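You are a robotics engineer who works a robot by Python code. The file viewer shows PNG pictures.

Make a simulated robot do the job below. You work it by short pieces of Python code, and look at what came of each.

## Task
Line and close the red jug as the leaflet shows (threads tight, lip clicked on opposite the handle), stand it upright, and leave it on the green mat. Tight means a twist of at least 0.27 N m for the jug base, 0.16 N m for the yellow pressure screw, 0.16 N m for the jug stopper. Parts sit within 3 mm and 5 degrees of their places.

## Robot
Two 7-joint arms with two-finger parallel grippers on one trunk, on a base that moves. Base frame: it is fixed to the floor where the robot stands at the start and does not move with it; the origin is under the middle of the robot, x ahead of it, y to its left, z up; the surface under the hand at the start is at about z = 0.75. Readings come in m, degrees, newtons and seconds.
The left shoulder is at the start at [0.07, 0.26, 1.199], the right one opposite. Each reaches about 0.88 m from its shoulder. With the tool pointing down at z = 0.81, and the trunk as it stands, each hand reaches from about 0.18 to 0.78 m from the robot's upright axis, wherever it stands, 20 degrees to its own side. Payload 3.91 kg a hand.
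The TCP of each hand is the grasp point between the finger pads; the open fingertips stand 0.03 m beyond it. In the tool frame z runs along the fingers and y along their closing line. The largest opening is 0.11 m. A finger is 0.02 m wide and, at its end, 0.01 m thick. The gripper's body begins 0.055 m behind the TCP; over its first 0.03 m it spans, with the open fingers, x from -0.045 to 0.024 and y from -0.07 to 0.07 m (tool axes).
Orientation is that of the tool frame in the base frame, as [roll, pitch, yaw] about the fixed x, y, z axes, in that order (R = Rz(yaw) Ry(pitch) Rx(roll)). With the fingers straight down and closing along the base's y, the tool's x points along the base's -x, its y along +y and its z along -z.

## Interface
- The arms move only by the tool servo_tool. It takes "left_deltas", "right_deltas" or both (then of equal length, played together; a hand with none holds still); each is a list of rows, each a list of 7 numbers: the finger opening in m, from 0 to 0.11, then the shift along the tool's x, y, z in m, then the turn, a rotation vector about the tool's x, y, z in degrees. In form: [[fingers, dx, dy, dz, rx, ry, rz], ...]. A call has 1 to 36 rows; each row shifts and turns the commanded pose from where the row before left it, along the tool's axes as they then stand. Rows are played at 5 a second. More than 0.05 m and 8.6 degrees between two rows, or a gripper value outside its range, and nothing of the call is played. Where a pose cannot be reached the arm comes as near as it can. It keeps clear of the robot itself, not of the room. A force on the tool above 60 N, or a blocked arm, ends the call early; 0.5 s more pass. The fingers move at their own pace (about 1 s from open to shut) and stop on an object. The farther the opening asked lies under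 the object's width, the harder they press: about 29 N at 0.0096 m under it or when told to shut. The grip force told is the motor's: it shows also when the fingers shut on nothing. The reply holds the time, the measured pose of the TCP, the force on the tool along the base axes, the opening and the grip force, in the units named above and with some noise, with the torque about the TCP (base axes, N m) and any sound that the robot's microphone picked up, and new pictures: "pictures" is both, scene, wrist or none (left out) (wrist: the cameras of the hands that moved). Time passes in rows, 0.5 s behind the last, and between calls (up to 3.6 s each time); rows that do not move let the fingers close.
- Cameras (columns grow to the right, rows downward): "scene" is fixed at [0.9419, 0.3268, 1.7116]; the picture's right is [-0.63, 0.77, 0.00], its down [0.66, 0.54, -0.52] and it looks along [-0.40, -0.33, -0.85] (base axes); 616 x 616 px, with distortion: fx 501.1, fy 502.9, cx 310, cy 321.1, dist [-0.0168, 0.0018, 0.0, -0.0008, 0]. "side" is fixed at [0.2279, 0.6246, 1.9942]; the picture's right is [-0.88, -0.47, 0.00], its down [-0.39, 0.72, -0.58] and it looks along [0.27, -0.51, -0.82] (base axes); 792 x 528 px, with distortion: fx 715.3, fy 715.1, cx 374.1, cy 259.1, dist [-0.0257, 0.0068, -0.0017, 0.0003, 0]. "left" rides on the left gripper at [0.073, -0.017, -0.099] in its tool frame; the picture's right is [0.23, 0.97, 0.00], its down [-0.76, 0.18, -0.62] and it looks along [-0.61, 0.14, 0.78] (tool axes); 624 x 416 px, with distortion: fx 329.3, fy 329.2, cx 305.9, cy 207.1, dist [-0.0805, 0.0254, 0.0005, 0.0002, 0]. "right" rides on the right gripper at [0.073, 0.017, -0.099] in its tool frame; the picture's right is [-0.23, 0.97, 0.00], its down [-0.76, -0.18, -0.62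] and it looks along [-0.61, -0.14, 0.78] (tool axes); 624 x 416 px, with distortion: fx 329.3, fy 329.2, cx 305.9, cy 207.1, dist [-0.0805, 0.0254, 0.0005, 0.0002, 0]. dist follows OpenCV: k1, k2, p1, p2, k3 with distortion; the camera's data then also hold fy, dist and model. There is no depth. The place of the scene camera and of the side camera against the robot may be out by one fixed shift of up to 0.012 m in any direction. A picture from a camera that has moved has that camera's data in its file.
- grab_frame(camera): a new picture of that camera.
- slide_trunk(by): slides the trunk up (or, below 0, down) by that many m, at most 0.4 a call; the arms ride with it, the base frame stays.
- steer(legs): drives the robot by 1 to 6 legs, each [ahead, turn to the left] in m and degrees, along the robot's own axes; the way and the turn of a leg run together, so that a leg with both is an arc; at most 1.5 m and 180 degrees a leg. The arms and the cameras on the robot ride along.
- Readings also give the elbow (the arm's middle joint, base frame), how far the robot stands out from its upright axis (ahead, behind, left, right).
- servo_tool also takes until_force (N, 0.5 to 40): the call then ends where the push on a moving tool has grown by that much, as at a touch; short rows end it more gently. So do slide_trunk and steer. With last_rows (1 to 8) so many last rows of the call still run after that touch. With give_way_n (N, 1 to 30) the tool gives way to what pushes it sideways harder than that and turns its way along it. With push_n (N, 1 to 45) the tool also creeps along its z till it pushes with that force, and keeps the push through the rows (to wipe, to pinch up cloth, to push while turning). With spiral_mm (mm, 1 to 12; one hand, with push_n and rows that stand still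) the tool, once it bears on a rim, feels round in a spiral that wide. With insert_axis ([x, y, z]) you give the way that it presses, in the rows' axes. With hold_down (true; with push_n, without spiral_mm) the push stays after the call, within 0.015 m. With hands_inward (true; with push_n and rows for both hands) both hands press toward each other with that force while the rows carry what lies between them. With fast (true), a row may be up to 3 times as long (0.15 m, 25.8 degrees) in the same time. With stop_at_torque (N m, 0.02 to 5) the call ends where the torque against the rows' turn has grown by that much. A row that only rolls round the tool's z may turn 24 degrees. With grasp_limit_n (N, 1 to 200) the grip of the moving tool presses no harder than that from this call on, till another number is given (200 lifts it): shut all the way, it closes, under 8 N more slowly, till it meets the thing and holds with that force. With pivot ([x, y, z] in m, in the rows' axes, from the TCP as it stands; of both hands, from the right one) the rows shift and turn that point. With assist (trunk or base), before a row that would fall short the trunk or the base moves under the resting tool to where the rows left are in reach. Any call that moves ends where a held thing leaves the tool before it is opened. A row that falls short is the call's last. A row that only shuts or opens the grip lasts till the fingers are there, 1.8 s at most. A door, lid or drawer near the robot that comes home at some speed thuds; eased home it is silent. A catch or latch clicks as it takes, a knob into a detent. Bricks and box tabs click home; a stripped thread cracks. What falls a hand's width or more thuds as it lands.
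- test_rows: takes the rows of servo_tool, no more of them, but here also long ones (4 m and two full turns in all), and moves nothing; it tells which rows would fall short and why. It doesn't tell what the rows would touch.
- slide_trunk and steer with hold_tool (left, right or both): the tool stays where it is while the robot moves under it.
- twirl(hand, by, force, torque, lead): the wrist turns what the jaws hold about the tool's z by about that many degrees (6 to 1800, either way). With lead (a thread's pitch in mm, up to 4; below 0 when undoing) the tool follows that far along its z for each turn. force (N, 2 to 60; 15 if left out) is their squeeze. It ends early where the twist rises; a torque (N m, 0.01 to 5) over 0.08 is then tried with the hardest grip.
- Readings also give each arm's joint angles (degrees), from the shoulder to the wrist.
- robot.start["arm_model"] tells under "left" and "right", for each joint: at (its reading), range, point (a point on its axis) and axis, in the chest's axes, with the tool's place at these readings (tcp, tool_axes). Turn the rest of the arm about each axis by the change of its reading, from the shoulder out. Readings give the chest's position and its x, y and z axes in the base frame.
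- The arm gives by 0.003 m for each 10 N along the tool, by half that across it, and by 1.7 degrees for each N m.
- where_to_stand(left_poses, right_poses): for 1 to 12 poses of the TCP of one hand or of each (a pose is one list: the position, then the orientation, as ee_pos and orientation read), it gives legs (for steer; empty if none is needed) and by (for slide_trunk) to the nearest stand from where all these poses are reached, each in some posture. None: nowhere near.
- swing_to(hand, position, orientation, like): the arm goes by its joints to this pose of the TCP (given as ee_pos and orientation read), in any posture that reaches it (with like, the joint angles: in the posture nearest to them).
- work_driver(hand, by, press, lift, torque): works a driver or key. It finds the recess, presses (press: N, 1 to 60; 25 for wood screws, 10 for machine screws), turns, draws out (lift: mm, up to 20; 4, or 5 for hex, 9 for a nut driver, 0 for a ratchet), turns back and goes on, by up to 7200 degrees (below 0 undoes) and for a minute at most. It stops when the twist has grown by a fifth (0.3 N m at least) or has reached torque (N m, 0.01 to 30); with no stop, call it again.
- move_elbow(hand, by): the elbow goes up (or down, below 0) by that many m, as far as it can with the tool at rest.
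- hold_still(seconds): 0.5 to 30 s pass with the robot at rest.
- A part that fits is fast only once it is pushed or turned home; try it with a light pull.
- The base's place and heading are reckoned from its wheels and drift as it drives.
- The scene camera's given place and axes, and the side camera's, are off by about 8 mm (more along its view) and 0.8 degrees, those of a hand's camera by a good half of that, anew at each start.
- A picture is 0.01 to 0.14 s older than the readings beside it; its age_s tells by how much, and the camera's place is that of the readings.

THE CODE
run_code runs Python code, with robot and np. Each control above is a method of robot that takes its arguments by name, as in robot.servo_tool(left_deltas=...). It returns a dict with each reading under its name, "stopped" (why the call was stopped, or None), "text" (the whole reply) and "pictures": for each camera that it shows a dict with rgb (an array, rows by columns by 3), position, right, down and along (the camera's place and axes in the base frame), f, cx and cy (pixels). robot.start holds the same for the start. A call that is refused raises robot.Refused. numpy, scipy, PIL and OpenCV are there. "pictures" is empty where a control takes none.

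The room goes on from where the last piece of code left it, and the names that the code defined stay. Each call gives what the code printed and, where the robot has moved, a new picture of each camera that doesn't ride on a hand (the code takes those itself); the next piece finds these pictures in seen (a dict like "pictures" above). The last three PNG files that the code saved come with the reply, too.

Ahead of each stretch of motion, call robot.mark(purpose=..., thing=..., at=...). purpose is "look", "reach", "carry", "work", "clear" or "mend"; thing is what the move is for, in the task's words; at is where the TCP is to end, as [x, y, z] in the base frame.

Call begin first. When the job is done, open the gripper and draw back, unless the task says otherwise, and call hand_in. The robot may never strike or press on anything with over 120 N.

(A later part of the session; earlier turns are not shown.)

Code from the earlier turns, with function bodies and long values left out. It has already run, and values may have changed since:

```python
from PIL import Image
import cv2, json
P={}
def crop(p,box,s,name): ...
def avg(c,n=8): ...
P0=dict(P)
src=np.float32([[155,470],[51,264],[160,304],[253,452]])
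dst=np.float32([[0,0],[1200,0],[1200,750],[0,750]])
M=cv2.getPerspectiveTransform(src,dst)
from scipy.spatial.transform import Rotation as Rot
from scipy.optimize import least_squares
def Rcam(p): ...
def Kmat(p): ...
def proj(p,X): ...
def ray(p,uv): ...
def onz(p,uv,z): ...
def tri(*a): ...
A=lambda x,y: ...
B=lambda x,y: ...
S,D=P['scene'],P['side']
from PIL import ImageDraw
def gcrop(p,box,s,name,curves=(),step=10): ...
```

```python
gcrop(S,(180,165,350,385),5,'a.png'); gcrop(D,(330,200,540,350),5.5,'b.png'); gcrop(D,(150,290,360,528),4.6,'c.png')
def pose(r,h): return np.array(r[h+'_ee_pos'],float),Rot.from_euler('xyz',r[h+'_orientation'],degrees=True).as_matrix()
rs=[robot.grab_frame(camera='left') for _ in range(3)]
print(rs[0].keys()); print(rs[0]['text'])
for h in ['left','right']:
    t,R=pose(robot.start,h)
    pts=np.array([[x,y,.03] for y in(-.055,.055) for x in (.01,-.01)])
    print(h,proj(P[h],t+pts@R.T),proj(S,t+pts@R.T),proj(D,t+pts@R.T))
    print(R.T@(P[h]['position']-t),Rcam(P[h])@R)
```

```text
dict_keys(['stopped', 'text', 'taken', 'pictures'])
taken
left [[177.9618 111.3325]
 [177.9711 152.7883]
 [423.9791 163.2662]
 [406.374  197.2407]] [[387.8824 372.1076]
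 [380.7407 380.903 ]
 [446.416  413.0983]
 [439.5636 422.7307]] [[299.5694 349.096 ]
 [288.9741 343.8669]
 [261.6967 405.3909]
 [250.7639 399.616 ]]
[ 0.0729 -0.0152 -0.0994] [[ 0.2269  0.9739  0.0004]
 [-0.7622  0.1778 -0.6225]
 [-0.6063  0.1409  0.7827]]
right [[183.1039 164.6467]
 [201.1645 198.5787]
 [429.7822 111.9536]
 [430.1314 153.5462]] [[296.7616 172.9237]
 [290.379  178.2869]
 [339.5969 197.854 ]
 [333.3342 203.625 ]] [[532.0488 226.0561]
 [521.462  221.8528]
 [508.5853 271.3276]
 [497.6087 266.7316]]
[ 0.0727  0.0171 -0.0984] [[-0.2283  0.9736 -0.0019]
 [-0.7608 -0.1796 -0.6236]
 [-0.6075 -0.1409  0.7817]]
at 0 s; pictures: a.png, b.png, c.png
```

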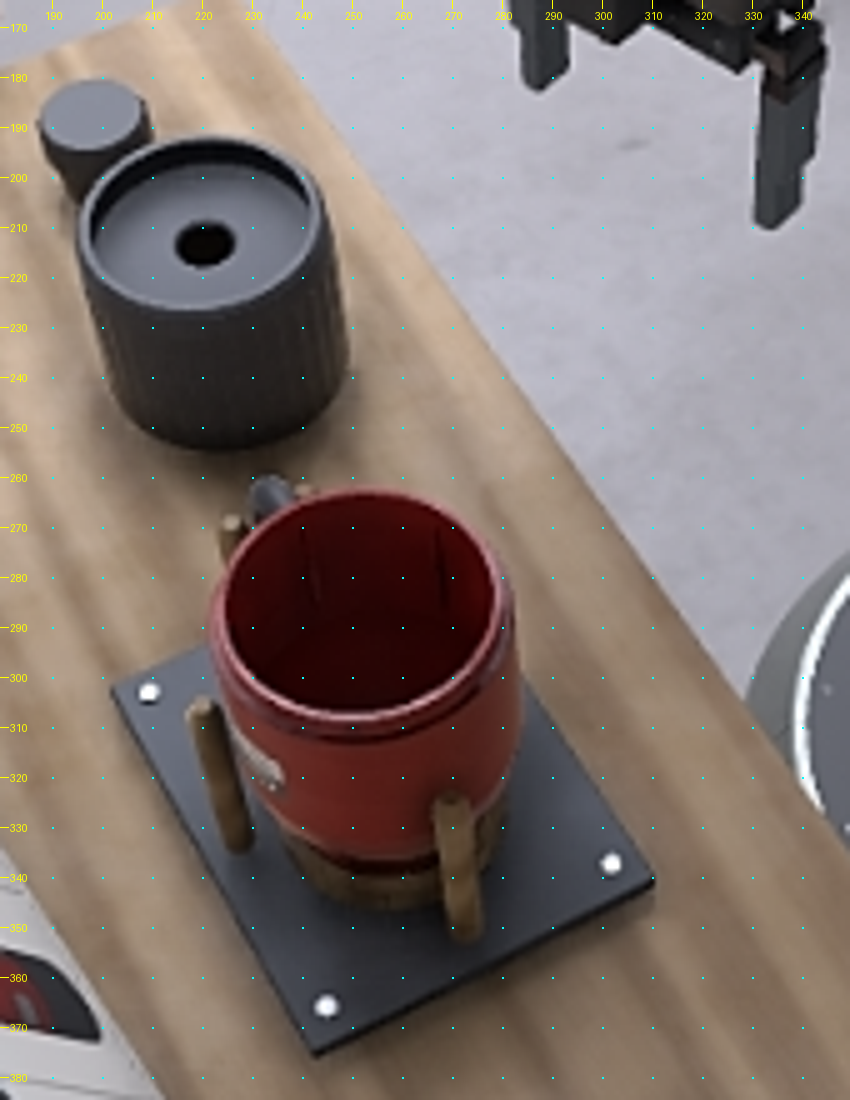

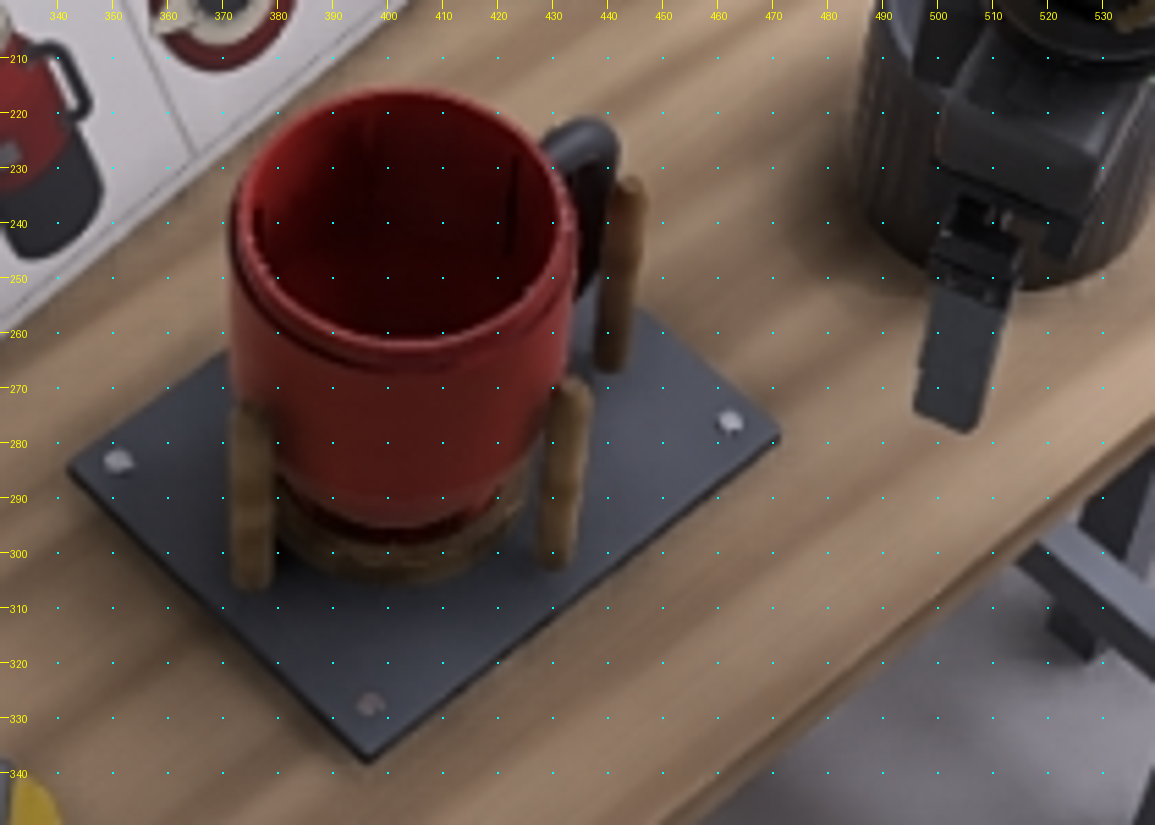

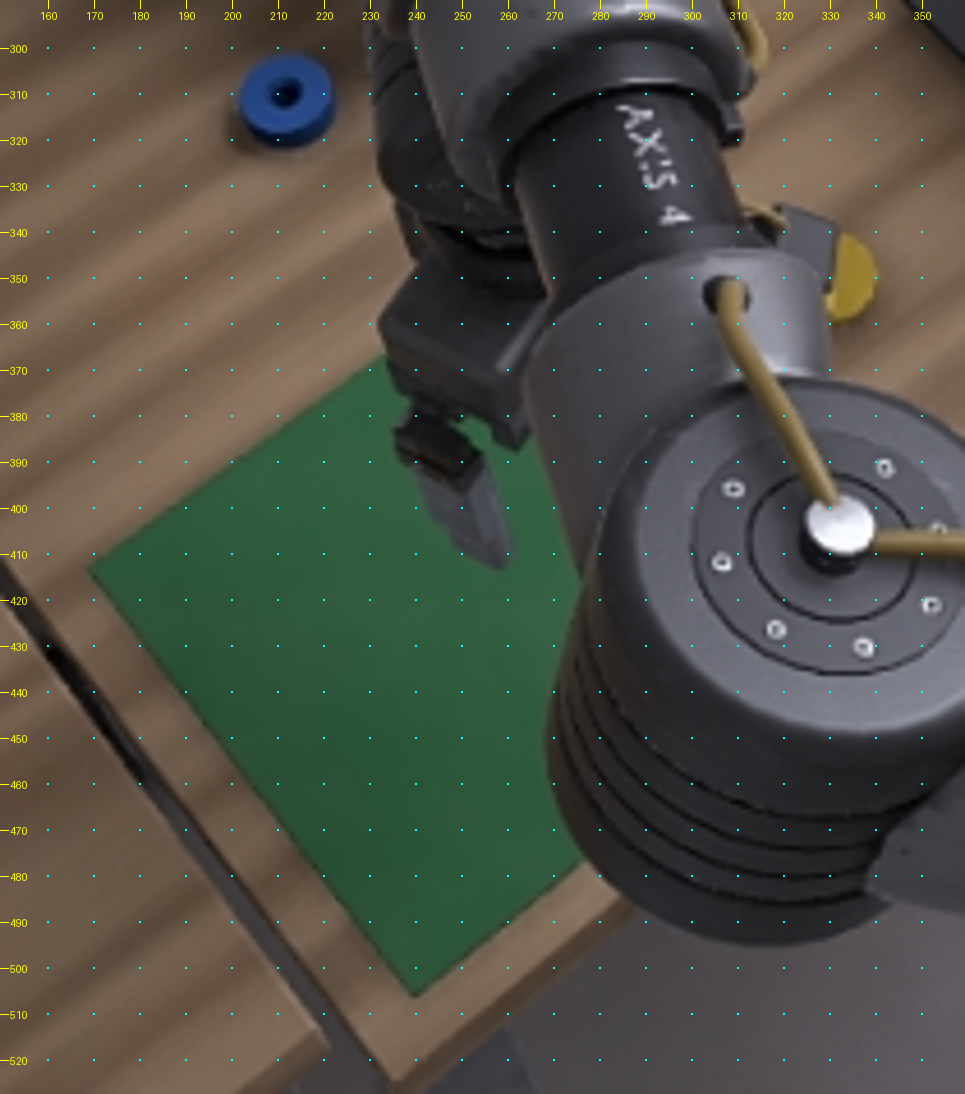

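```python
print([robot.grab_frame(camera='left')['pictures']['left']['position'] for _ in range(3)])
for c in P0: P0[c]['cam']=c
L0,R0=P0['left'],P0['right']
OBS=[]
def ob(p,**k):
    for n,uv in k.items(): OBS.append((p,n,np.array(uv,float)))
ob(S,s1=(244.7,365.7),s2=(301.8,337.2),s4=(209.3,302.9),m1=(288.6,454.3),m2=(385.2,399.4),m3=(453.3,498.3),m4=(351.5,565.6),blue=(239.3,507),
   tc=(469.3,504.3),bhole=(220.5,213.1),liner=(109.6,221.7),wing=(312,395.3),p1=(269.8,324.2),p4=(240,262.5))
ob(D,s1=(351,283.3),s2=(396.8,327.4),s3=(462.3,276),m3=(239.8,506.3),m4=(168.6,413.3),blue=(211.8,309.7),tc=(236,525.5),liner=(436,109.3),lip=(488.7,142.8),p1=(374.8,273.5),p2=(433.8,269.7),p4=(444.3,233))
ob(L0,m3=(448.7,82),m4=(324,218.7),blue=(163.6,226),tc=(476,78),wing=(114.5,24))
ob(R0,s2=(422.6,156.8),s3=(274.3,137.8),s4=(267,224),bhole=(102,167.2),p2=(357.7,204),p4=(274,232.7),lip=(66,243.7))
FOB=[] # finger corner obs: (picture, hand pose t,R, width, sx, sy, uv)
tl,Rl=pose(robot.start,'left'); tr,Rr=pose(robot.start,'right')
for (sx,sy),uv in zip([(1,-1),(-1,-1),(1,1),(-1,1)],[(171,106),(171.5,151),(439,161.5),(419.5,198)]): FOB.append((L0,tl,Rl,.11,sx,sy,uv))
for (sx,sy),uv in zip([(1,-1),(-1,-1),(1,1),(-1,1)],[(169.5,159.5),(189.3,194.5),(438,104.5),(437.3,149)]): FOB.append((R0,tr,Rr,.11,sx,sy,uv))
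FOB+= [(S,tr,Rr,.11,1,-1,(293.3,178)),(S,tr,Rr,.11,-1,-1,(287,182.6)),(S,tr,Rr,.11,-1,1,(330.3,208.3)),(D,tr,Rr,.11,1,1,(507.7,275.5)),(D,tl,Rl,.11,1,1,(260.8,410.5))]
CAMS=['scene','side','left','right']
CORR={c:np.zeros(6) for c in CAMS}
def fix(p,c=None):
    c=CORR[p['cam']] if c is None else c
    R=Rcam(p); q=dict(p); q['position']=p['position']+R.T@c[:3]
    R2=Rot.from_rotvec(c[3:]).as_matrix()@R; q['right'],q['down'],q['along']=R2; return q
LM={}
SAMEZ=[['s1','s2','s3','s4'],['m1','m2','m3','m4'],['p1','p2']]
def bundle(verbose=True,extra=None):
    names=sorted({o[1] for o in OBS})
    for n in names:
        if n not in LM:
            o=[(fix(p),uv) for p,m,uv in OBS if m==n]
            LM[n]=tri(*o)[0] if len(o)>1 else onz(o[0][0],o[0][1],.75)
    x0=np.r_[np.concatenate([CORR[c] for c in CAMS]),0,0,0,.01,0,.03,np.concatenate([LM[n] for n in names])]
    def res(x,parts=False):
        C={c:x[6*i:6*i+6] for i,c in enumerate(CAMS)}; sh=x[24:27]; fg=x[27:30]; X=dict(zip(names,x[30:].reshape(-1,3)))
        r=[]
        for p,n,uv in OBS: r.append((proj(fix(p,C[p['cam']]),X[n])[0]-uv)/(0.4 if p['cam'] in('scene','side') else 0.9))
        for p,t,R,w,sx,sy,uv in FOB: r.append((proj(fix(p,C[p['cam']]),t+R@np.array([sx*fg[0],sy*(w/2+fg[1]),fg[2]]))[0]-uv)/(0.8 if p['cam'] in('scene','side') else 1.5))
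        if parts: return r
        for c in CAMS:
            if c in('scene','side'): r.append((C[c][:3]-Rcam(P0[c])@sh)/[.005,.005,.008]); r.append(C[c][3:]/np.radians(.5))
            else: r.append(C[c][:3]/[.003,.003,.005]); r.append(C[c][3:]/np.radians(.3))
        r.append(sh/.006); r.append((fg-[.01,0,.03])/[.001,.002,.003])
        for g in SAMEZ:
            z=np.array([X[n][2] for n in g if n in X]); r.append((z-z.mean())/.0003)
        if extra: r.append(np.array(extra(X)))
        return np.concatenate(r)
    s=least_squares(res,x0,x_scale=.001,loss='soft_l1',f_scale=2)
    x=s.x
    for i,c in enumerate(CAMS): CORR[c]=x[6*i:6*i+6]
    LM.update(dict(zip(names,x[30:].reshape(-1,3))))
    sd=np.sqrt(np.diag(np.linalg.pinv(s.jac.T@s.jac)))
    if verbose:
        print('cost',s.cost,'shift',x[24:27],'finger',x[27:30])
        for c in CAMS: print(c,CORR[c][:3],np.degrees(CORR[c][3:]))
        for i,n in enumerate(names): print(n,LM[n],sd[30+3*i:33+3*i])
        for o,r in zip(OBS+FOB,res(x,True)):
            if np.abs(r).max()>1.5: print('  res',o[0]['cam'],o[1] if isinstance(o[1],str) else 'finger',r)
bundle()
```

```text
[array([0.5277, 0.2413, 1.1073]), array([0.5277, 0.2413, 1.1073]), array([0.5277, 0.2413, 1.1073])]
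cost 10.345698414044042 shift [ 0.0006 -0.0015  0.0056] finger [0.01   0.0014 0.0287]
scene [ 0.0018 -0.0037 -0.0108] [-0.2408 -0.3527  0.3004]
side [ 0.0006 -0.0096 -0.    ] [ 0.1399 -0.0001 -0.0509]
left [-0.0017  0.      0.0077] [ 0.0989  0.1818 -0.0291]
right [0.0019 0.0013 0.0072] [0.192  0.0814 0.4162]
bhole [ 0.4184 -0.3704  0.8336] [0.0012 0.0021 0.0032]
blue [0.8726 0.1145 0.7651] [0.0016 0.0014 0.0032]
liner [ 0.6496 -0.4382  0.9491] [0.0013 0.0025 0.0034]
lip [ 0.5643 -0.5838  0.76  ] [0.003  0.007  0.0069]
m1 [0.7388 0.118  0.7528] [0.0014 0.0014 0.003 ]
m2 [0.5239 0.1978 0.7528] [0.0014 0.0013 0.003 ]
m3 [0.605  0.4111 0.7528] [0.0013 0.0014 0.003 ]
m4 [0.8182 0.3318 0.7528] [0.0017 0.0014 0.003 ]
p1 [ 0.5906 -0.0546  0.872 ] [0.0009 0.0011 0.0026]
p2 [ 0.4957 -0.1163  0.872 ] [0.001  0.001  0.0026]
p4 [ 0.5156 -0.2068  0.8706] [0.001  0.0011 0.0026]
s1 [ 0.6569 -0.0749  0.7642] [0.0012 0.0013 0.0028]
s2 [ 0.5259 -0.0261  0.7642] [0.001  0.001  0.0028]
s3 [ 0.4614 -0.1994  0.7642] [0.0011 0.0014 0.0028]
s4 [ 0.5917 -0.248   0.7642] [0.0014 0.0016 0.0028]
tc [0.594  0.4404 0.7481] [0.0013 0.0014 0.0031]
wing [0.6199 0.0794 0.7708] [0.0011 0.0013 0.0035]
at 0 s; pictures: none, as the robot has not moved
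```

```python
def circ(c,r,n=72,axis=None):
    a=np.linspace(0,2*np.pi,n+1)
    if axis is None: u,v=np.array([1.,0,0]),np.array([0,1.,0])
    else:
        axis=np.array(axis,float); axis/=np.linalg.norm(axis); u=np.cross(axis,[0.3,0.5,0.81]); u/=np.linalg.norm(u); v=np.cross(axis,u)
    return np.array(c)+r*(np.cos(a)[:,None]*u+np.sin(a)[:,None]*v)
def fitcirc(views,c0,r0,fixz=None,fixr=None,fixxy=None):
    def un(x):
        x=x.copy()
        if fixz is not None: x[2]=fixz
        if fixr is not None: x[3]=fixr
        if fixxy is not None: x[:2]=fixxy
        return x
    def res(x):
        x=un(x); r=[]
        for p,uvs in views:
            X=np.atleast_2d(onz(p,uvs,x[2])); d=np.linalg.norm(X-p['position'],axis=1)
            r.append((np.linalg.norm(X[:,:2]-x[:2],axis=1)-x[3])/d*p['f'])
        return np.concatenate(r)
    s=least_squares(res,np.r_[c0,r0],x_scale=.001); return un(s.x),float(np.sqrt(np.mean(s.fun**2)))
Sf,Df,Lf,Rf=[fix(P0[c]) for c in CAMS]
print('shell rim',fitcirc([(Sf,[(223.3,287),(280,283),(252,262.5),(251,308)]),(Df,[(374,239),(432,239),(403,216),(403,262.3)]),(Rf,[(378,252.5),(340,260),(320,273),(405,258)])],[.57,-.12,.91],.05))
print('shell step',fitcirc([(Sf,[(221.6,290),(282.3,287),(251,313.3)]),(Df,[(371.3,243),(434.7,243),(403,267.5)]),(Rf,[(376,239),(340,246),(318,260),(405,246),(420,258)])],[.57,-.12,.91],.05))
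print('liner top outer',fitcirc([(Sf,[(98.2,223),(121,220),(111,213.2),(108,230.2)]),(Df,[(425,109.5),(447.2,109.5),(436,101.7),(436,117.2)])],[.65,-.44,.95],.025))
print('base top inner',fitcirc([(Sf,[(197.5,211),(241.5,206),(221,193),(218,224.5)]),(Rf,[(40.8,155),(75,128),(110,138),(135,158),(50,183),(80,205),(50,135)])],[.42,-.37,.85],.05))
print('base bottom',fitcirc([(Sf,[(224,254.5),(240,250),(208,250),(248.5,240)]),(Rf,[(121,83),(150,91),(170,109),(184,138)]),(Df,[(490,243),(515,252.3),(530,248)])],[.42,-.37,.75],.05,fixz=.75))
print('lip inner',fitcirc([(Df,[(478.3,143),(499.2,143),(488,135.3),(489,150.5)]),(Rf,[(48.5,241),(57,235),(70,239),(75,257.5),(60,253)]),(Sf,[(129,216.5),(137.6,223.5)])],[.55,-.55,.78],.025))
print('stopper top',fitcirc([(Sf,[(188,188),(207.6,187),(198,180.3),(197.5,194.6)]),(Rf,[(0,126.5),(12,137),(17.5,150),(10,160),(0,160)])],[.4,-.5,.8],.025))
print('blue',fitcirc([(Sf,[(228.4,507),(250.5,507),(239.5,495.6),(239.3,518.7)]),(Df,[(201.5,310),(222,310),(211.8,301),(211.8,318.6)]),(Lf,[(150,224),(179,229),(161,215.5),(167,237.5)])],[.87,.11,.765],.02))
print('holder base',fitcirc([(Df,[(404.3,173),(456.8,174),(431,192.5),(412,186),(450,186)]),(Rf,[(206.5,265),(180,238.5),(198,250)]),(Sf,[(163.3,276),(158,289),(148,296)])],[.65,-.44,.75],.06,fixz=.752))
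print('yellow disc',fitcirc([(Sf,[(301.3,397),(322.7,396),(312,386.2),(312,407)]),(Lf,[(95.5,15),(142.5,28),(125,47),(132,4),(108,40)])],[.62,.08,.76],.02))
print('leaflet',tri((Sf,(49,263.5)),(Df,(356,78.3))),tri((Sf,(160,303.5)),(Df,(405.5,198))),tri((Sf,(154,470)),(Df,(194,189))),onz(Sf,(254,451),.755))
print('table',onz(Sf,[(225,162),(31,234),(469.3,504.3)],.75),onz(Df,[(83,317),(457,82),(626,205)],.75))
```

```text
shell rim (array([ 0.5662, -0.1207,  0.9217,  0.0547]), 0.4001295702860994)
shell step (array([ 0.5662, -0.1213,  0.9103,  0.0594]), 0.4580722588650886)
liner top outer (array([ 0.6495, -0.4384,  0.949 ,  0.0234]), 0.1251798009451152)
base top inner (array([ 0.4181, -0.3707,  0.8491,  0.0522]), 0.6371360637134386)
base bottom (array([ 0.4183, -0.3696,  0.75  ,  0.06  ]), 0.5118795950706884)
lip inner (array([ 0.5594, -0.5707,  0.7739,  0.0245]), 0.5367709338222036)
stopper top (array([ 0.3721, -0.5053,  0.7998,  0.0256]), 0.12495383577250958)
blue (array([0.8725, 0.1156, 0.766 , 0.0204]), 0.31389904727209866)
holder base (array([ 0.6477, -0.4376,  0.752 ,  0.0607]), 0.4978502318516557)
yellow disc (array([0.6194, 0.0797, 0.7624, 0.0222]), 0.33819330681136006)
leaflet (array([ 0.807 , -0.3767,  1.0154]), [0.0004483036165126473, 0.00044830361651263244]) (array([ 0.6634, -0.3379,  0.7574]), [9.152386065439584e-05, 9.152386065411278e-05]) (array([0.9281, 0.0289, 1.0054]), [0.011140425605273339, 0.011140425605273263]) [0.7775 0.0621 0.755 ]
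table [[ 0.222  -0.5643  0.75  ]
 [ 0.729  -0.7565  0.75  ]
 [ 0.5947  0.4402  0.75  ]] [[ 1.1017  0.2471  0.75  ]
 [ 0.7246 -0.7568  0.75  ]
 [ 0.2163 -0.561   0.75  ]]
at 0 s; pictures: none, as the robot has not moved
```

```python
AM=robot.start['arm_model']
def fk(h,q,full=False):
    m=AM[h]; R=np.eye(3); t=np.zeros(3); pts=[]; axs=[]
    for i in range(7):
        a=np.array(m['axis'][i]); a/=np.linalg.norm(a); p=np.array(m['point'][i])
        pts.append(R@p+t); axs.append(R@a)
        Ri=Rot.from_rotvec(a*np.radians(q[i]-m['at'][i])).as_matrix()
        t=t+R@(p-Ri@p); R=R@Ri
    T=R@np.array(m['tcp'])+t; RT=R@np.array(m['tool_axes']).T
    return (T,RT,np.array(pts),np.array(axs)) if full else (T,RT)
def Rz(d): return Rot.from_euler('z',d,degrees=True).as_matrix()
def Rx(d): return Rot.from_euler('x',d,degrees=True).as_matrix()
def Ry(d): return Rot.from_euler('y',d,degrees=True).as_matrix()
DOWN=np.diag([-1.,1,-1])
def down(yaw): return Rz(yaw)@DOWN     # yaw 0: camera toward -x
def horiz(head,roll=0): return Rz(head)@np.array([[0,0,1.],[0,-1,0],[1,0,0]])@Rz(roll)  # roll 0: camera up
def ik(h,t,R,stand,q0=None,it=120,margin=1):
    x,y,hd,z=stand; Rb=Rz(hd); tc=Rb.T@(np.array(t)-[x,y,z]); Rc=Rb.T@R
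    m=AM[h]; lo,hi=np.array(m['range']).T; lo=lo+margin; hi=hi-margin
    q=np.clip(np.array(m['at'] if q0 is None else q0,float),lo,hi)
    for _ in range(it):
        T,RT,pts,axs=fk(h,q,True)
        e=np.r_[tc-T,.3*Rot.from_matrix(Rc@RT.T).as_rotvec()]
        if np.linalg.norm(e)<2e-4: break
        J=np.r_[np.cross(axs,T-pts).T,.3*axs.T]; act=np.ones(7,bool)
        for k in range(3):
            Ja=J*act; dq=np.degrees(Ja.T@np.linalg.solve(Ja@Ja.T+1e-4*np.eye(6),e))
            b=((q<=lo+1e-6)&(dq<0))|((q>=hi-1e-6)&(dq>0))
            if not b.any(): break
            act&=~b
        q=np.clip(q+dq*min(1,12/np.abs(dq).max()),lo,hi)
    return q,float(np.linalg.norm(e)),pts@Rb.T+[x,y,z]
for h in AM:
    q=list(AM[h]['at']); 
    for j4 in (2,20,144):
        q[3]=j4; T,R,pts,axs=fk(h,q,True); print(h,j4,np.linalg.norm(pts[4]-pts[1]),np.linalg.norm(pts[5]-pts[1]))
LIN=np.array([.649,-.438]); SH=np.array([.5662,-.121]); BA=np.array([.4182,-.3703])
prof=[(.949,.0234),(.925,.0234),(.89,.048),(.85,.048),(.81,.048),(.81,.054)]
cv=[circ([*LIN,z],r) for z,r in prof]
gcrop(Sf,(80,190,180,310),8,'a.png',cv); gcrop(Df,(395,90,520,200),8,'b.png',cv)
print('handle top corner',tri((Sf,(233.5,263)),(Df,(437,225)),(Rf,(277,256))))
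print('handle root',tri((Df,(428.5,229)),(Rf,(304,261))))
hd=np.array([-.3478,-.9376,0])
def onplane(p,uv,p0,n):
    d=ray(p,uv); t=((np.array(p0)-p['position'])@n)/(d@n); return (p['position']+d*t[:,None]).squeeze()
X=onplane(Rf,[(300,260),(285,259.5),(275,253),(273,243),(285,205),(305,205),(300,253),(300,267),(265.5,245),(280,245)],[*SH,0],np.array([.9376,-.3478,0]))
print(np.c_[(X-[*SH,0])@hd,X[:,2]])
cv=[circ([*BA,z],r) for z,r in [(.849,.052),(.849,.056),(.834,.052),(.834,.0135),(.842,.06),(.75,.06)]]
gcrop(Rf,(0,70,220,240),5,'c.png',cv)
```

```text
left 2 0.6115056037968576 0.6248281250583362
left 20 0.612507282870798 0.6256430408798836
left 144 0.2839255593652943 0.29276287973834875
right 2 0.6113924008721143 0.6247814464143526
right 20 0.6124243318897035 0.6255950806425402
right 144 0.28406627003449797 0.292745064888632
handle top corner (array([ 0.5332, -0.2068,  0.8866]), [0.00017159808844550162, 0.0009750906153708288, 0.0008887887074324732])
handle root (array([ 0.5395, -0.1807,  0.8958]), [0.001467545870580537, 0.001467545870580651])
[[0.0681 0.8893]
 [0.0837 0.8905]
 [0.0947 0.8827]
 [0.0979 0.8684]
 [0.0885 0.8005]
 [0.0634 0.7963]
 [0.0683 0.8794]
 [0.0679 0.8988]
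 [0.1057 0.8725]
 [0.0902 0.8704]]
at 0 s; pictures: a.png, b.png, c.png
```

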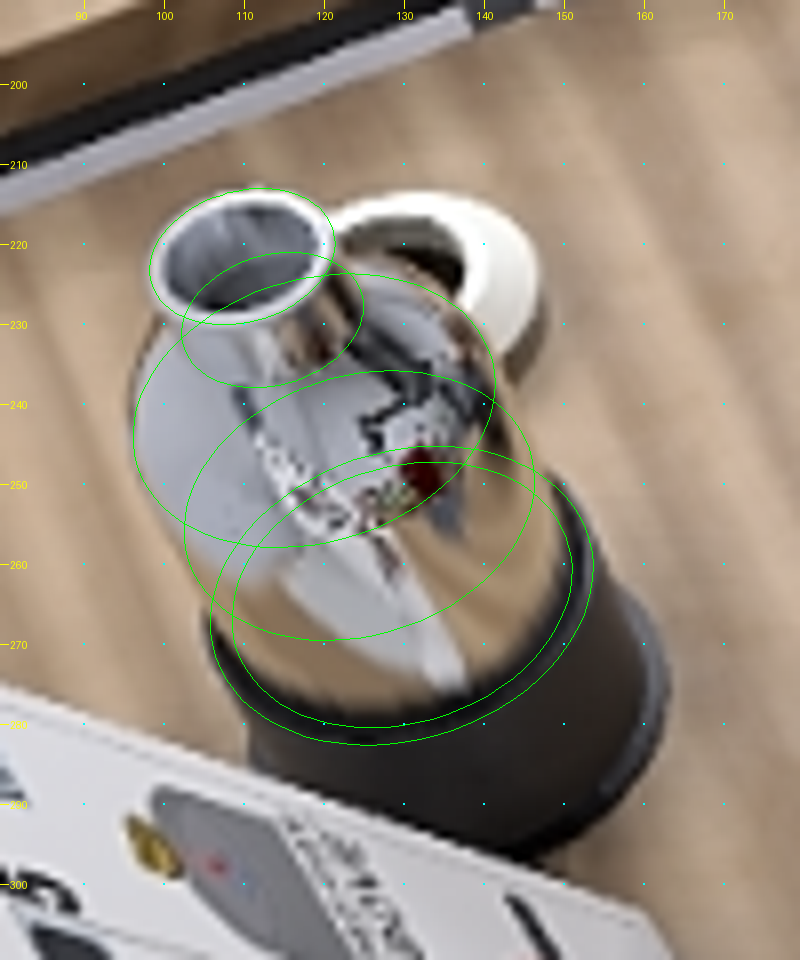

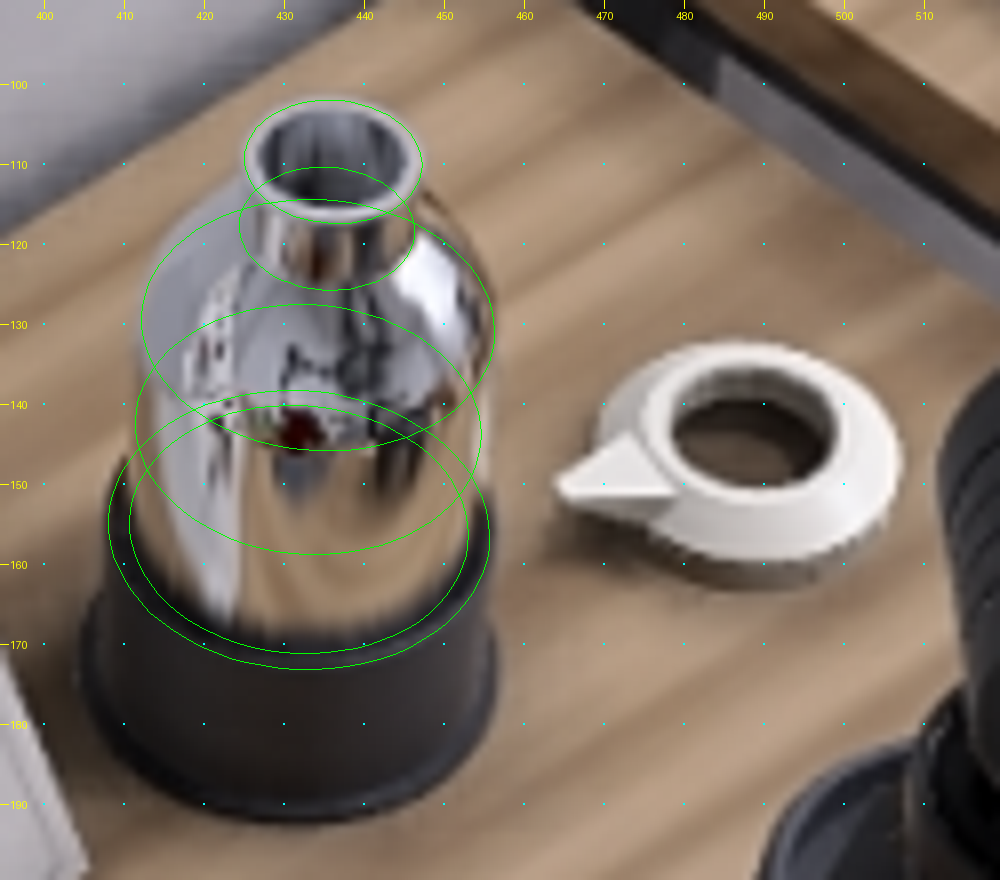

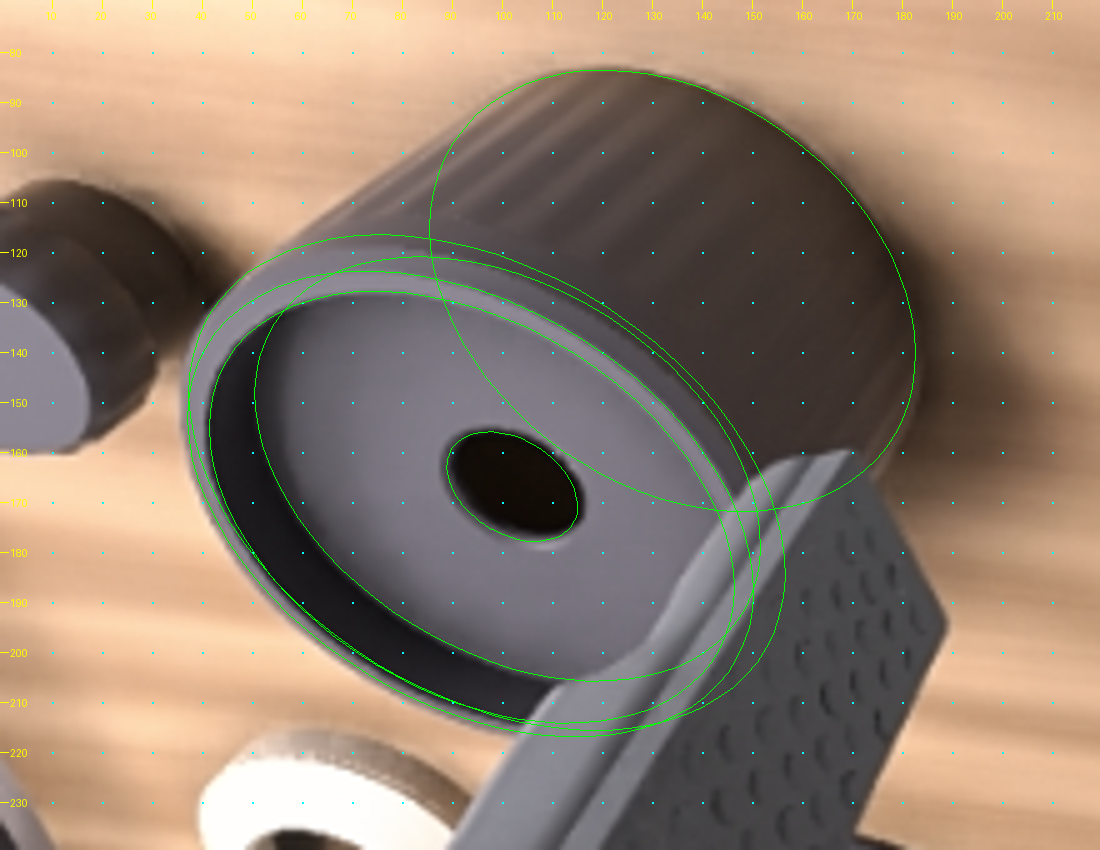

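```python
print('chest',tri((Sf,(510,192)),(Df,(603,447))),tri((Sf,(549,92)),(Df,(624,383))))
print('column foot',onz(Sf,[(397,285)],.3),onz(Sf,[(397,285)],.25))
def tilt(yaw,t): return Rz(yaw)@Ry(-t)@DOWN   # fingers lean forward along heading yaw
KP=[('liner','right',[.649,-.438,.955],down(0)),('liner up','right',[.649,-.438,1.03],down(0)),
('L shell hi','left',[*SH,1.15],down(-20)),('L shell','left',[*SH,.955],down(-20)),
('blue','left',[.8725,.1156,.783],down(-15)),('blue t','left',[.86,.118,.783],tilt(-15,30)),
('base','right',[*BA,.865],down(0)),('base up','right',[*BA,.95],down(0)),('R shell hi','right',[*SH,1.12],down(0)),('R shell','right',[*SH,1.02],down(0)),
('yellow','left',[.619,.08,.79],down(0)),('handle','right',[.533,-.207,.889],horiz(69.5)),('handle up','right',[.533,-.207,1.03],horiz(69.5)),
('mat h','right',[.58,.15,.877],horiz(50,180)),('lip','right',[.559,-.571,.785],down(45)),('stopper','right',[.372,-.505,.81],down(0)),('mat','right',[.63,.22,1.03],down(45)),('mat hi','right',[.63,.22,1.09],down(45))]
for st in [(.15,0,0),(.19,0,0),(.19,0,5),(.21,0,0),(.23,0,0)]:
    print(st)
    for n,h,t,R in KP:
        ok=[z for z in (1.1,1.15,1.2,1.25,1.3,1.35,1.42) if ik(h,t,R,(*st,z),it=60)[1]<1e-3]
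        print('  ',n,ok)
```

```text
chest (array([0.1222, 0.1623, 1.0288]), [0.013991417283476566, 0.01399141728347662]) (array([0.1462, 0.1679, 1.2468]), [0.00037254786541392003, 0.00037254786541393716])
column foot [-0.0494 -0.0773  0.3   ] [-0.0842 -0.0916  0.25  ]
(0.15, 0, 0)
   liner []
   liner up []
   L shell hi [1.1, 1.15, 1.2, 1.25, 1.42]
   L shell [1.25, 1.3, 1.35, 1.42]
   blue []
   blue t [1.1, 1.15, 1.2, 1.25, 1.3]
   base []
   base up []
   R shell hi [1.1, 1.15, 1.2, 1.25, 1.3, 1.35, 1.42]
   R shell [1.1, 1.15, 1.2, 1.25, 1.3, 1.35, 1.42]
   yellow [1.2, 1.25, 1.3, 1.35, 1.42]
   handle [1.1, 1.15, 1.2, 1.25, 1.3, 1.35, 1.42]
   handle up [1.1, 1.15, 1.2, 1.25, 1.3, 1.35, 1.42]
   mat h []
   lip []
   stopper []
   mat []
   mat hi []
(0.19, 0, 0)
   liner []
   liner up []
   L shell hi [1.1, 1.15]
   L shell [1.35, 1.42]
   blue [1.1, 1.15]
   blue t [1.1, 1.15, 1.2, 1.25, 1.3, 1.35]
   base []
   base up []
   R shell hi [1.1, 1.15, 1.2, 1.25, 1.3, 1.35, 1.42]
   R shell [1.1, 1.15, 1.2, 1.25, 1.3, 1.35, 1.42]
   yellow [1.25, 1.3, 1.35, 1.42]
   handle [1.1, 1.15, 1.2, 1.25, 1.3, 1.35, 1.42]
   handle up [1.2, 1.25, 1.3, 1.35, 1.42]
   mat h [1.1]
   lip []
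   stopper []
   mat []
   mat hi []
(0.19, 0, 5)
   liner []
   liner up []
code8:32: RuntimeWarning: divide by zero encountered in scalar divide
  q=np.clip(q+dq*min(1,12/np.abs(dq).max()),lo,hi)
   L shell hi [1.1, 1.15, 1.2]
   L shell []
   blue []
   blue t [1.1, 1.15, 1.2, 1.25, 1.3, 1.35]
   base []
   base up []
   R shell hi [1.1, 1.15, 1.2, 1.25, 1.3, 1.35, 1.42]
   R shell [1.1, 1.15, 1.2, 1.25, 1.3, 1.35, 1.42]
   yellow [1.25, 1.3, 1.35, 1.42]
   handle [1.1, 1.15, 1.2, 1.25, 1.3, 1.35, 1.42]
   handle up [1.25, 1.3, 1.35, 1.42]
   mat h [1.15]
   lip []
   stopper []
   mat []
   mat hi []
(0.21, 0, 0)
   liner []
   liner up []
   L shell hi [1.1]
   L shell [1.42]
   blue [1.1, 1.15, 1.2]
   blue t [1.1, 1.15, 1.2, 1.25, 1.3, 1.35, 1.42]
   base []
   base up []
   R shell hi [1.1, 1.15, 1.2, 1.25, 1.3, 1.35, 1.42]
   R shell [1.1, 1.15, 1.2, 1.25, 1.3, 1.35, 1.42]
   yellow [1.3, 1.35, 1.42]
   handle [1.1, 1.15, 1.2, 1.25, 1.3, 1.35, 1.42]
   handle up [1.25, 1.3, 1.35, 1.42]
   mat h [1.1, 1.15]
   lip []
   stopper []
   mat []
   mat hi []
(0.23, 0, 0)
   liner []
   liner up []
   L shell hi []
   L shell [1.42]
   blue [1.1, 1.15, 1.2, 1.25]
   blue t [1.1, 1.15, 1.2, 1.25, 1.3, 1.35, 1.42]
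   base []
   base up []
   R shell hi [1.1, 1.15, 1.2, 1.25, 1.3, 1.35, 1.42]
   R shell [1.1, 1.15, 1.2, 1.25, 1.3, 1.35, 1.42]
   yellow [1.3, 1.35, 1.42]
   handle [1.1, 1.15, 1.2, 1.25, 1.3, 1.35, 1.42]
   handle up [1.25, 1.3, 1.35, 1.42]
   mat h []
   lip []
   stopper []
   mat []
   mat hi []
at 0 s; pictures: none, as the robot has not moved
```

```python
def ik(h,t,R,stand,q0=None,it=120,margin=.3,free7=True):
    x,y,hd,z=stand; Rb=Rz(hd); tc=Rb.T@(np.array(t)-[x,y,z]); Rc=Rb.T@R
    m=AM[h]; lo,hi=np.array(m['range']).T; lo=lo+margin; hi=hi-margin
    if free7: lo[6]=-1000; hi[6]=1000
    q=np.clip(np.array(m['at'] if q0 is None else q0,float),lo,hi)
    for _ in range(it):
        T,RT,pts,axs=fk(h,q,True)
        e=np.r_[tc-T,.3*Rot.from_matrix(Rc@RT.T).as_rotvec()]
        if np.linalg.norm(e)<2e-4: break
        J=np.r_[np.cross(axs,T-pts).T,.3*axs.T]; act=np.ones(7,bool)
        for k in range(3):
            Ja=J*act; dq=np.degrees(Ja.T@np.linalg.solve(Ja@Ja.T+1e-4*np.eye(6),e))
            b=((q<=lo+1e-6)&(dq<0))|((q>=hi-1e-6)&(dq>0))
            if not b.any(): break
            act&=~b
        q=np.clip(q+dq*min(1,12/(1e-9+np.abs(dq).max())),lo,hi)
    return q,float(np.linalg.norm(e)),pts@Rb.T+[x,y,z]
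for st in [(.15,0,0),(.2,0,0)]:
  for z in (1.25,1.4):
    print(st,z)
    for n,h,t,R in KP:
        q,e,pts=ik(h,t,R,(*st,z),it=80)
        print('  ',n.ljust(11),round(e,3),q.round(),pts[3].round(2))
```

```text
(0.15, 0, 0) 1.25
   liner       0.0 [  96.   57. -106.   97.  -79.    2. -229.] [ 0.45 -0.56  1.27]
   liner up    0.0 [ 110.   56. -111.  100.  -83.   10. -228.] [ 0.45 -0.56  1.32]
   L shell hi  0.0 [118. -17. -92.  82. -84.  28. 170.] [0.53 0.12 1.42]
   L shell     0.0 [  94.  -19. -102.   82.  -77.    6.  171.] [0.57 0.11 1.27]
   blue        0.059 [  78.   -9. -147.   25.  -39.   41.  139.] [0.56 0.16 1.12]
   blue t      0.0 [  74.    8. -116.   52.  -33.  -12.  121.] [0.58 0.29 1.14]
   base        0.0 [ 100.   58. -146.  141.  -51.  -31. -201.] [ 0.44 -0.57  1.26]
   base up     0.031 [ 119.   61. -147.  144.  -59.  -12. -199.] [ 0.4  -0.58  1.32]
   R shell hi  0.0 [ 113.   20.  -91.  123.  -84.   22. -166.] [ 0.56 -0.36  1.39]
   R shell     0.0 [ 100.   19.  -95.  124.  -84.    7. -165.] [ 0.58 -0.36  1.31]
   yellow      0.0 [  76.    9. -110.   88.  -67.  -13.  169.] [0.59 0.29 1.15]
   handle      0.0 [  26.   63.  -83.  108.   17.   32. -138.] [ 0.31 -0.58  1.07]
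   handle up   0.0 [  41.   75.  -85.  130.   14.   20. -128.] [ 0.31 -0.62  1.16]
   mat h       0.053 [  72.  -23. -141.   98.  -84. -115. -147.] [ 0.54 -0.1   1.12]
   lip         0.0 [  72.   69. -109.   84.  -54.   -3. -299.] [ 0.37 -0.6   1.19]
   stopper     0.0 [  98.   89. -147.  124.  -47.  -24. -245.] [ 0.25 -0.64  1.23]
   mat         0.06 [  96.  -23.  -90.   62.  -84.    5. -229.] [ 0.55 -0.09  1.29]
   mat hi      0.065 [ 110.  -23.  -99.   65.  -78.   26. -225.] [ 0.53 -0.09  1.39]
(0.15, 0, 0) 1.4
   liner       0.0 [  76.   52. -105.   84.  -63.   -6. -238.] [ 0.47 -0.54  1.33]
   liner up    0.0 [  85.   55. -105.   92.  -71.   -3. -233.] [ 0.46 -0.55  1.37]
   L shell hi  0.0 [ 99. -18. -99.  84. -79.  10. 173.] [0.57 0.11 1.45]
   L shell     0.0 [  77.  -21. -113.   67.  -69.   -5.  160.] [0.55 0.1  1.31]
   blue        0.117 [  61.  -11. -147.    9.  -32.   39.  138.] [0.55 0.19 1.22]
   blue t      0.033 [  54.   -9. -147.    8.  -13.   13.  138.] [0.53 0.21 1.18]
   base        0.0 [  62.   57. -124.  117.  -39.  -37. -223.] [ 0.41 -0.57  1.28]
   base up     0.0 [  87.   56. -145.  131.  -42.  -35. -210.] [ 0.44 -0.56  1.36]
   R shell hi  0.0 [  93.   19.  -97.  122.  -83.   -1. -167.] [ 0.59 -0.35  1.42]
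   R shell     0.0 [  81.   18. -103.  113.  -79.  -14. -175.] [ 0.58 -0.35  1.34]
   yellow      0.0 [  61.    2. -117.   60.  -52.  -12.  150.] [0.54 0.25 1.2 ]
   handle      0.0 [  15.   45.  -74.   76.   12.   50. -145.] [ 0.3  -0.51  1.12]
   handle up   0.0 [  26.   62.  -83.  107.   17.   33. -138.] [ 0.31 -0.58  1.21]
   mat h       0.13 [  57.  -23. -147.   84.  -84. -115. -146.] [ 0.49 -0.1   1.19]
   lip         0.0 [  53.   52. -112.   56.  -35.    6. -303.] [ 0.42 -0.54  1.24]
   stopper     0.0 [  61.   66. -141.  100.  -12.  -21. -247.] [ 0.36 -0.6   1.3 ]
   mat         0.078 [  73.  -23.  -87.   49.  -84.  -14. -245.] [ 0.55 -0.09  1.33]
   mat hi      0.075 [  91.  -23. -105.   63.  -73.   10. -229.] [ 0.55 -0.09  1.36]
(0.2, 0, 0) 1.25
   liner       0.0 [  96.   63. -105.  109.  -80.   -1. -224.] [ 0.47 -0.58  1.26]
   liner up    0.0 [ 113.   62. -113.  112.  -83.    9. -221.] [ 0.46 -0.58  1.32]
   L shell hi  0.0 [119. -17. -87.  92. -83.  27. 181.] [0.58 0.12 1.42]
   L shell     0.0 [  94.  -20. -100.   92.  -78.    3.  182.] [0.62 0.1  1.27]
   blue        0.014 [  78.  -10. -147.   27.  -44.   38.  136.] [0.61 0.16 1.12]
   blue t      0.0 [  75.   14. -115.   69.  -35.  -23.  126.] [0.63 0.32 1.14]
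   base        0.016 [  95.   63. -147.  144.  -50.  -37. -205.] [ 0.46 -0.59  1.24]
   base up     0.064 [ 117.   70. -147.  144.  -62.  -13. -206.] [ 0.41 -0.61  1.29]
   R shell hi  0.0 [ 112.   20.  -85.  134.  -84.   24. -153.] [ 0.61 -0.36  1.39]
   R shell     0.0 [  99.   18.  -93.  135.  -84.    6. -153.] [ 0.64 -0.35  1.31]
   yellow      0.0 [  75.   10. -111.   99.  -69.  -18.  178.] [0.63 0.3  1.14]
   handle      0.0 [  24.   66.  -89.  114.   21.   31. -142.] [ 0.35 -0.59  1.08]
   handle up   0.0 [  39.   79.  -92.  136.   18.   19. -135.] [ 0.33 -0.63  1.17]
   mat h       0.042 [  69.  -23. -138.  102.  -84. -115. -154.] [ 0.58 -0.09  1.11]
   lip         0.0 [  70.   75. -110.   93.  -52.   -7. -299.] [ 0.38 -0.62  1.2 ]
   stopper     0.0 [  98.   99. -147.  127.  -49.  -28. -252.] [ 0.23 -0.64  1.22]
   mat         0.053 [  97.  -23.  -89.   72.  -84.    6. -220.] [ 0.6  -0.09  1.29]
   mat hi      0.061 [ 111.  -23.  -96.   73.  -80.   25. -218.] [ 0.57 -0.09  1.4 ]
(0.2, 0, 0) 1.4
   liner       0.0 [  74.   58. -105.   96.  -63.  -11. -233.] [ 0.49 -0.56  1.33]
   liner up    0.0 [  84.   61. -104.  104.  -72.   -7. -228.] [ 0.48 -0.58  1.37]
   L shell hi  0.0 [ 99. -19. -96.  94. -80.   8. 183.] [0.61 0.11 1.45]
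   L shell     0.0 [  75.  -21. -112.   77.  -70.   -9.  170.] [0.6 0.1 1.3]
   blue        0.071 [  61.  -10. -147.   15.  -34.   31.  135.] [0.56 0.16 1.18]
   blue t      0.0 [  55.   -2. -121.   23.  -19.   -4.  115.] [0.57 0.22 1.17]
   base        0.0 [  67.   55. -143.  122.  -25.  -43. -224.] [ 0.47 -0.56  1.29]
   base up     0.0 [  81.   61. -143.  137.  -41.  -44. -212.] [ 0.47 -0.58  1.34]
   R shell hi  0.0 [  93.   17.  -97.  133.  -83.   -2. -155.] [ 0.64 -0.34  1.42]
   R shell     0.0 [  80.   17. -104.  123.  -81.  -17. -164.] [ 0.63 -0.34  1.33]
   yellow      0.0 [  59.    5. -117.   72.  -53.  -20.  157.] [0.59 0.27 1.19]
   handle      0.0 [  12.   48.  -79.   81.   18.   49. -146.] [ 0.33 -0.52  1.13]
   handle up   0.0 [  23.   65.  -89.  112.   22.   32. -143.] [ 0.35 -0.59  1.23]
   mat h       0.117 [  55.  -23. -147.   86.  -84. -115. -149.] [ 0.53 -0.1   1.18]
   lip         0.0 [  51.   59. -111.   67.  -31.   -0. -302.] [ 0.43 -0.57  1.25]
   stopper     0.0 [  58.   68. -147.  103.   -4.  -24. -250.] [ 0.39 -0.6   1.29]
   mat         0.056 [  72.  -23.  -87.   62.  -84.  -19. -233.] [ 0.59 -0.09  1.3 ]
   mat hi      0.055 [  83.  -23.  -89.   67.  -84.   -8. -226.] [ 0.6  -0.09  1.36]
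at 0 s; pictures: none, as the robot has not moved
```

```python
from scipy.spatial.transform import Slerp
from scipy.ndimage import gaussian_filter1d
CMD={'left':[np.array([.6007,.2572,1.0083]),down(0),.11],'right':[np.array([.3605,-.1381,1.0277]),down(0),.11]}
def plan(start,wps,v=.04,w=8,wr=20,n=None,blend=.06,ease=True):
    """rounded polyline through wps [(t,R,width)], eased at both ends"""
    W=[tuple(start)]+[tuple(x) for x in wps]
    T=np.array([x[0] for x in W],float); Rs=Rot.from_matrix([x[1] for x in W]); G=np.array([x[2] for x in W])
    seg=[]
    for i in range(len(W)-1):
        rv=np.degrees((Rs[i].inv()*Rs[i+1]).as_rotvec())
        seg.append(max(np.linalg.norm(T[i+1]-T[i])/v,np.linalg.norm(rv)/w,.3))
    s=np.r_[0,np.cumsum(seg)]; N=600; ss=np.linspace(0,s[-1],N); ss[-1]=s[-1]
    Td=np.stack([np.interp(ss,s,T[:,k]) for k in range(3)],1); Q=Slerp(s,Rs)(ss).as_quat()
    for i in range(1,N):
        if Q[i]@Q[i-1]<0: Q[i]*=-1
    Z=np.c_[Td,Q]
    if len(W)>2 and blend>0:
        Zp=np.r_[2*Z[0]-Z[:0:-1],Z,2*Z[-1]-Z[-2::-1]]; Z=gaussian_filter1d(Zp,min(blend*N,1.0/s[-1]*N),axis=0)[N-1:2*N-1]
    if n is None: n=int(np.ceil(s[-1]+(2 if ease else 0)))
    k=np.arange(n)+.5; vel=np.minimum(1,np.minimum(k,n-k)/2) if ease else np.ones(n)
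    f=np.cumsum(vel)/vel.sum()*s[-1]
    out=[]
    for x in f:
        z=np.array([np.interp(x,ss,Z[:,k]) for k in range(7)]); out.append((z[:3],Rot.from_quat(z[3:]).as_matrix(),float(np.interp(x,s,G))))
    out[-1]=(T[-1],W[-1][1],G[-1])
    return out
def torows(start,poses):
    t,R=start[0],start[1]; rows=[]
    for t2,R2,g in poses:
        rows.append([float(np.clip(g,0,.11)),*map(float,R.T@(t2-t)),*map(float,np.degrees(Rot.from_matrix(R.T@R2).as_rotvec()))]); t,R=t2,R2
    return rows
def sim(h,poses,stand,q0,every=4):
    q=q0
    for i,(t,R,g) in enumerate(poses):
        q,e,pts=ik(h,t,R,stand,q0=q,it=40)
        if i%every==0 or i==len(poses)-1 or e>.002: print(i,t.round(3),round(e,3),q.round(),'elbow',pts[3].round(2),'j5',pts[4].round(2))
    return q
ST=(.127,-.0225,-20,1.27)
def hv(d): return np.array([np.cos(np.radians(d)),np.sin(np.radians(d)),0])
g=np.array([*LIN,.862])
p1=plan([np.array([.418,-.275,1.098]),down(-20),.11],[(g-.11*hv(35)+[0,0,.08],horiz(35)@Ry(-15),.11),(g-.1*hv(35),horiz(35),.11),(g,horiz(35),.11),(g+[0,0,.1],horiz(35),.11),([.58,-.33,1.05],horiz(42,90),.11),([.566,-.2,1.05],horiz(50,180),.11),([*SH,1.03],horiz(55,180),.11),([*SH,.99],horiz(55,180),.11)])
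q=sim('right',p1,ST,AM['right']['at'])
p2=plan([np.array([.779,.013,1.078]),down(-20),.11],[([*SH,1.16],down(-90),.11),([*SH,1.07],down(-90),.11),([*SH,.955],down(-90),.11),([*SH,1.04],down(-90),.11),([.86,.118,.783],tilt(-10,20),.11),([*SH,1.0],tilt(-60,20),.11),([.619,.08,.79],down(-60),.11)])
q=sim('left',p2,ST,AM['left']['at'])
print(horiz(0)@Ry(-15))
```

```text
0 [ 0.42  -0.278  1.096] 0.0 [ 106.   23.  -88.  138.  -83.   17. -152.] elbow [ 0.39 -0.52  1.37] j5 [ 0.4  -0.29  1.36]
4 [ 0.451 -0.328  1.062] 0.0 [  94.   43.  -86.  128.  -73.   13. -157.] elbow [ 0.3  -0.61  1.3 ] j5 [ 0.43 -0.41  1.31]
8 [ 0.483 -0.38   1.026] 0.0 [  80.   57.  -84.  116.  -56.   16. -157.] elbow [ 0.22 -0.65  1.23] j5 [ 0.42 -0.53  1.23]
12 [ 0.516 -0.433  0.989] 0.0 [  64.   64.  -80.  105.  -34.   22. -147.] elbow [ 0.16 -0.66  1.19] j5 [ 0.38 -0.6   1.14]
16 [ 0.549 -0.484  0.951] 0.0 [  47.   63.  -74.   96.   -9.   24. -129.] elbow [ 0.13 -0.65  1.14] j5 [ 0.35 -0.62  1.05]
20 [ 0.595 -0.476  0.868] 0.0 [  34.   45.  -69.   70.   11.   40. -125.] elbow [ 0.18 -0.58  1.04] j5 [ 0.37 -0.59  0.9 ]
24 [ 0.647 -0.435  0.942] 0.0 [  41.   44.  -69.   80.    6.   28. -121.] elbow [ 0.21 -0.59  1.06] j5 [ 0.42 -0.56  0.96]
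28 [ 0.626 -0.402  0.991] 0.0 [ 39.  48. -63.  95.  -1.  18. -95.] elbow [ 0.19 -0.6   1.07] j5 [ 0.4  -0.55  1.01]
32 [ 0.602 -0.364  1.022] 0.0 [ 37.  50. -58. 105.  -6.  12. -63.] elbow [ 0.17 -0.6   1.07] j5 [ 0.39 -0.52  1.04]
36 [ 0.581 -0.325  1.048] 0.0 [ 34.  49. -54. 113.  -9.   6. -32.] elbow [ 0.17 -0.6   1.06] j5 [ 0.38 -0.5   1.06]
40 [ 0.575 -0.28   1.05 ] 0.0 [ 34.  45. -53. 117. -13.   1.  -1.] elbow [ 0.18 -0.58  1.04] j5 [ 0.38 -0.47  1.06]
44 [ 0.57  -0.234  1.05 ] 0.0 [ 33.  40. -52. 118. -16.  -2.  29.] elbow [ 0.2  -0.56  1.02] j5 [ 0.39 -0.43  1.05]
48 [ 0.566 -0.161  1.036] 0.0 [ 31.  30. -55. 116. -18.  -5.  46.] elbow [ 0.22 -0.52  0.99] j5 [ 0.41 -0.38  1.03]
51 [ 0.566 -0.121  0.99 ] 0.0 [ 29.  25. -58. 109. -17.  -1.  39.] elbow [ 0.23 -0.48  0.97] j5 [ 0.41 -0.34  0.99]
0 [0.773 0.009 1.08 ] 0.0 [ 106.   26. -107.   80.  -83.   16.  141.] elbow [0.65 0.21 1.36] j5 [0.75 0.   1.34]
4 [ 0.682 -0.048  1.115] 0.0 [ 111.   22. -102.   98.  -84.   19.  133.] elbow [0.64 0.19 1.39] j5 [ 0.66 -0.05  1.38]
8 [ 0.588 -0.107  1.147] 0.0 [115.  13. -96. 108. -82.  23. 122.] elbow [0.62 0.13 1.43] j5 [ 0.56 -0.09  1.41]
12 [ 0.566 -0.121  1.033] 0.0 [ 103.    9. -102.  110.  -76.    9.  121.] elbow [0.64 0.1  1.35] j5 [ 0.56 -0.11  1.3 ]
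16 [ 0.575 -0.114  1.015] 0.0 [ 101.   10. -103.  110.  -75.    6.  122.] elbow [0.64 0.11 1.34] j5 [ 0.57 -0.11  1.28]
20 [ 0.666 -0.04   0.953] 0.0 [  94.   25. -108.  107.  -70.   -8.  127.] elbow [0.66 0.2  1.29] j5 [ 0.65 -0.02  1.22]
24 [0.768 0.043 0.863] 0.0 [  83.   36. -111.   90.  -56.  -17.  127.] elbow [0.65 0.27 1.22] j5 [0.73 0.08 1.12]
28 [0.837 0.099 0.801] 0.0 [  75.   37. -109.   73.  -44.  -17.  129.] elbow [0.64 0.29 1.18] j5 [0.77 0.13 1.05]
32 [0.742 0.022 0.87 ] 0.0 [  82.   37. -108.   99.  -54.  -25.  136.] elbow [0.65 0.28 1.21] j5 [0.7  0.08 1.12]
36 [ 0.635 -0.065  0.949] 0.0 [  90.   27. -105.  118.  -66.  -25.  149.] elbow [0.66 0.21 1.26] j5 [ 0.61 -0.01  1.2 ]
40 [ 0.578 -0.081  0.958] 0.0 [  91.   21. -105.  123.  -69.  -21.  149.] elbow [0.66 0.18 1.27] j5 [ 0.56 -0.03  1.22]
44 [0.605 0.026 0.847] 0.0 [  80.   33. -112.  113.  -63.  -21.  127.] elbow [0.65 0.26 1.2 ] j5 [0.62 0.04 1.11]
47 [0.619 0.08  0.79 ] 0.0 [  75.   36. -115.  104.  -59.  -20.  115.] elbow [0.64 0.28 1.18] j5 [0.64 0.08 1.05]
[[ 0.2588  0.      0.9659]
 [ 0.     -1.      0.    ]
 [ 0.9659  0.     -0.2588]]
at 0 s; pictures: none, as the robot has not moved
```

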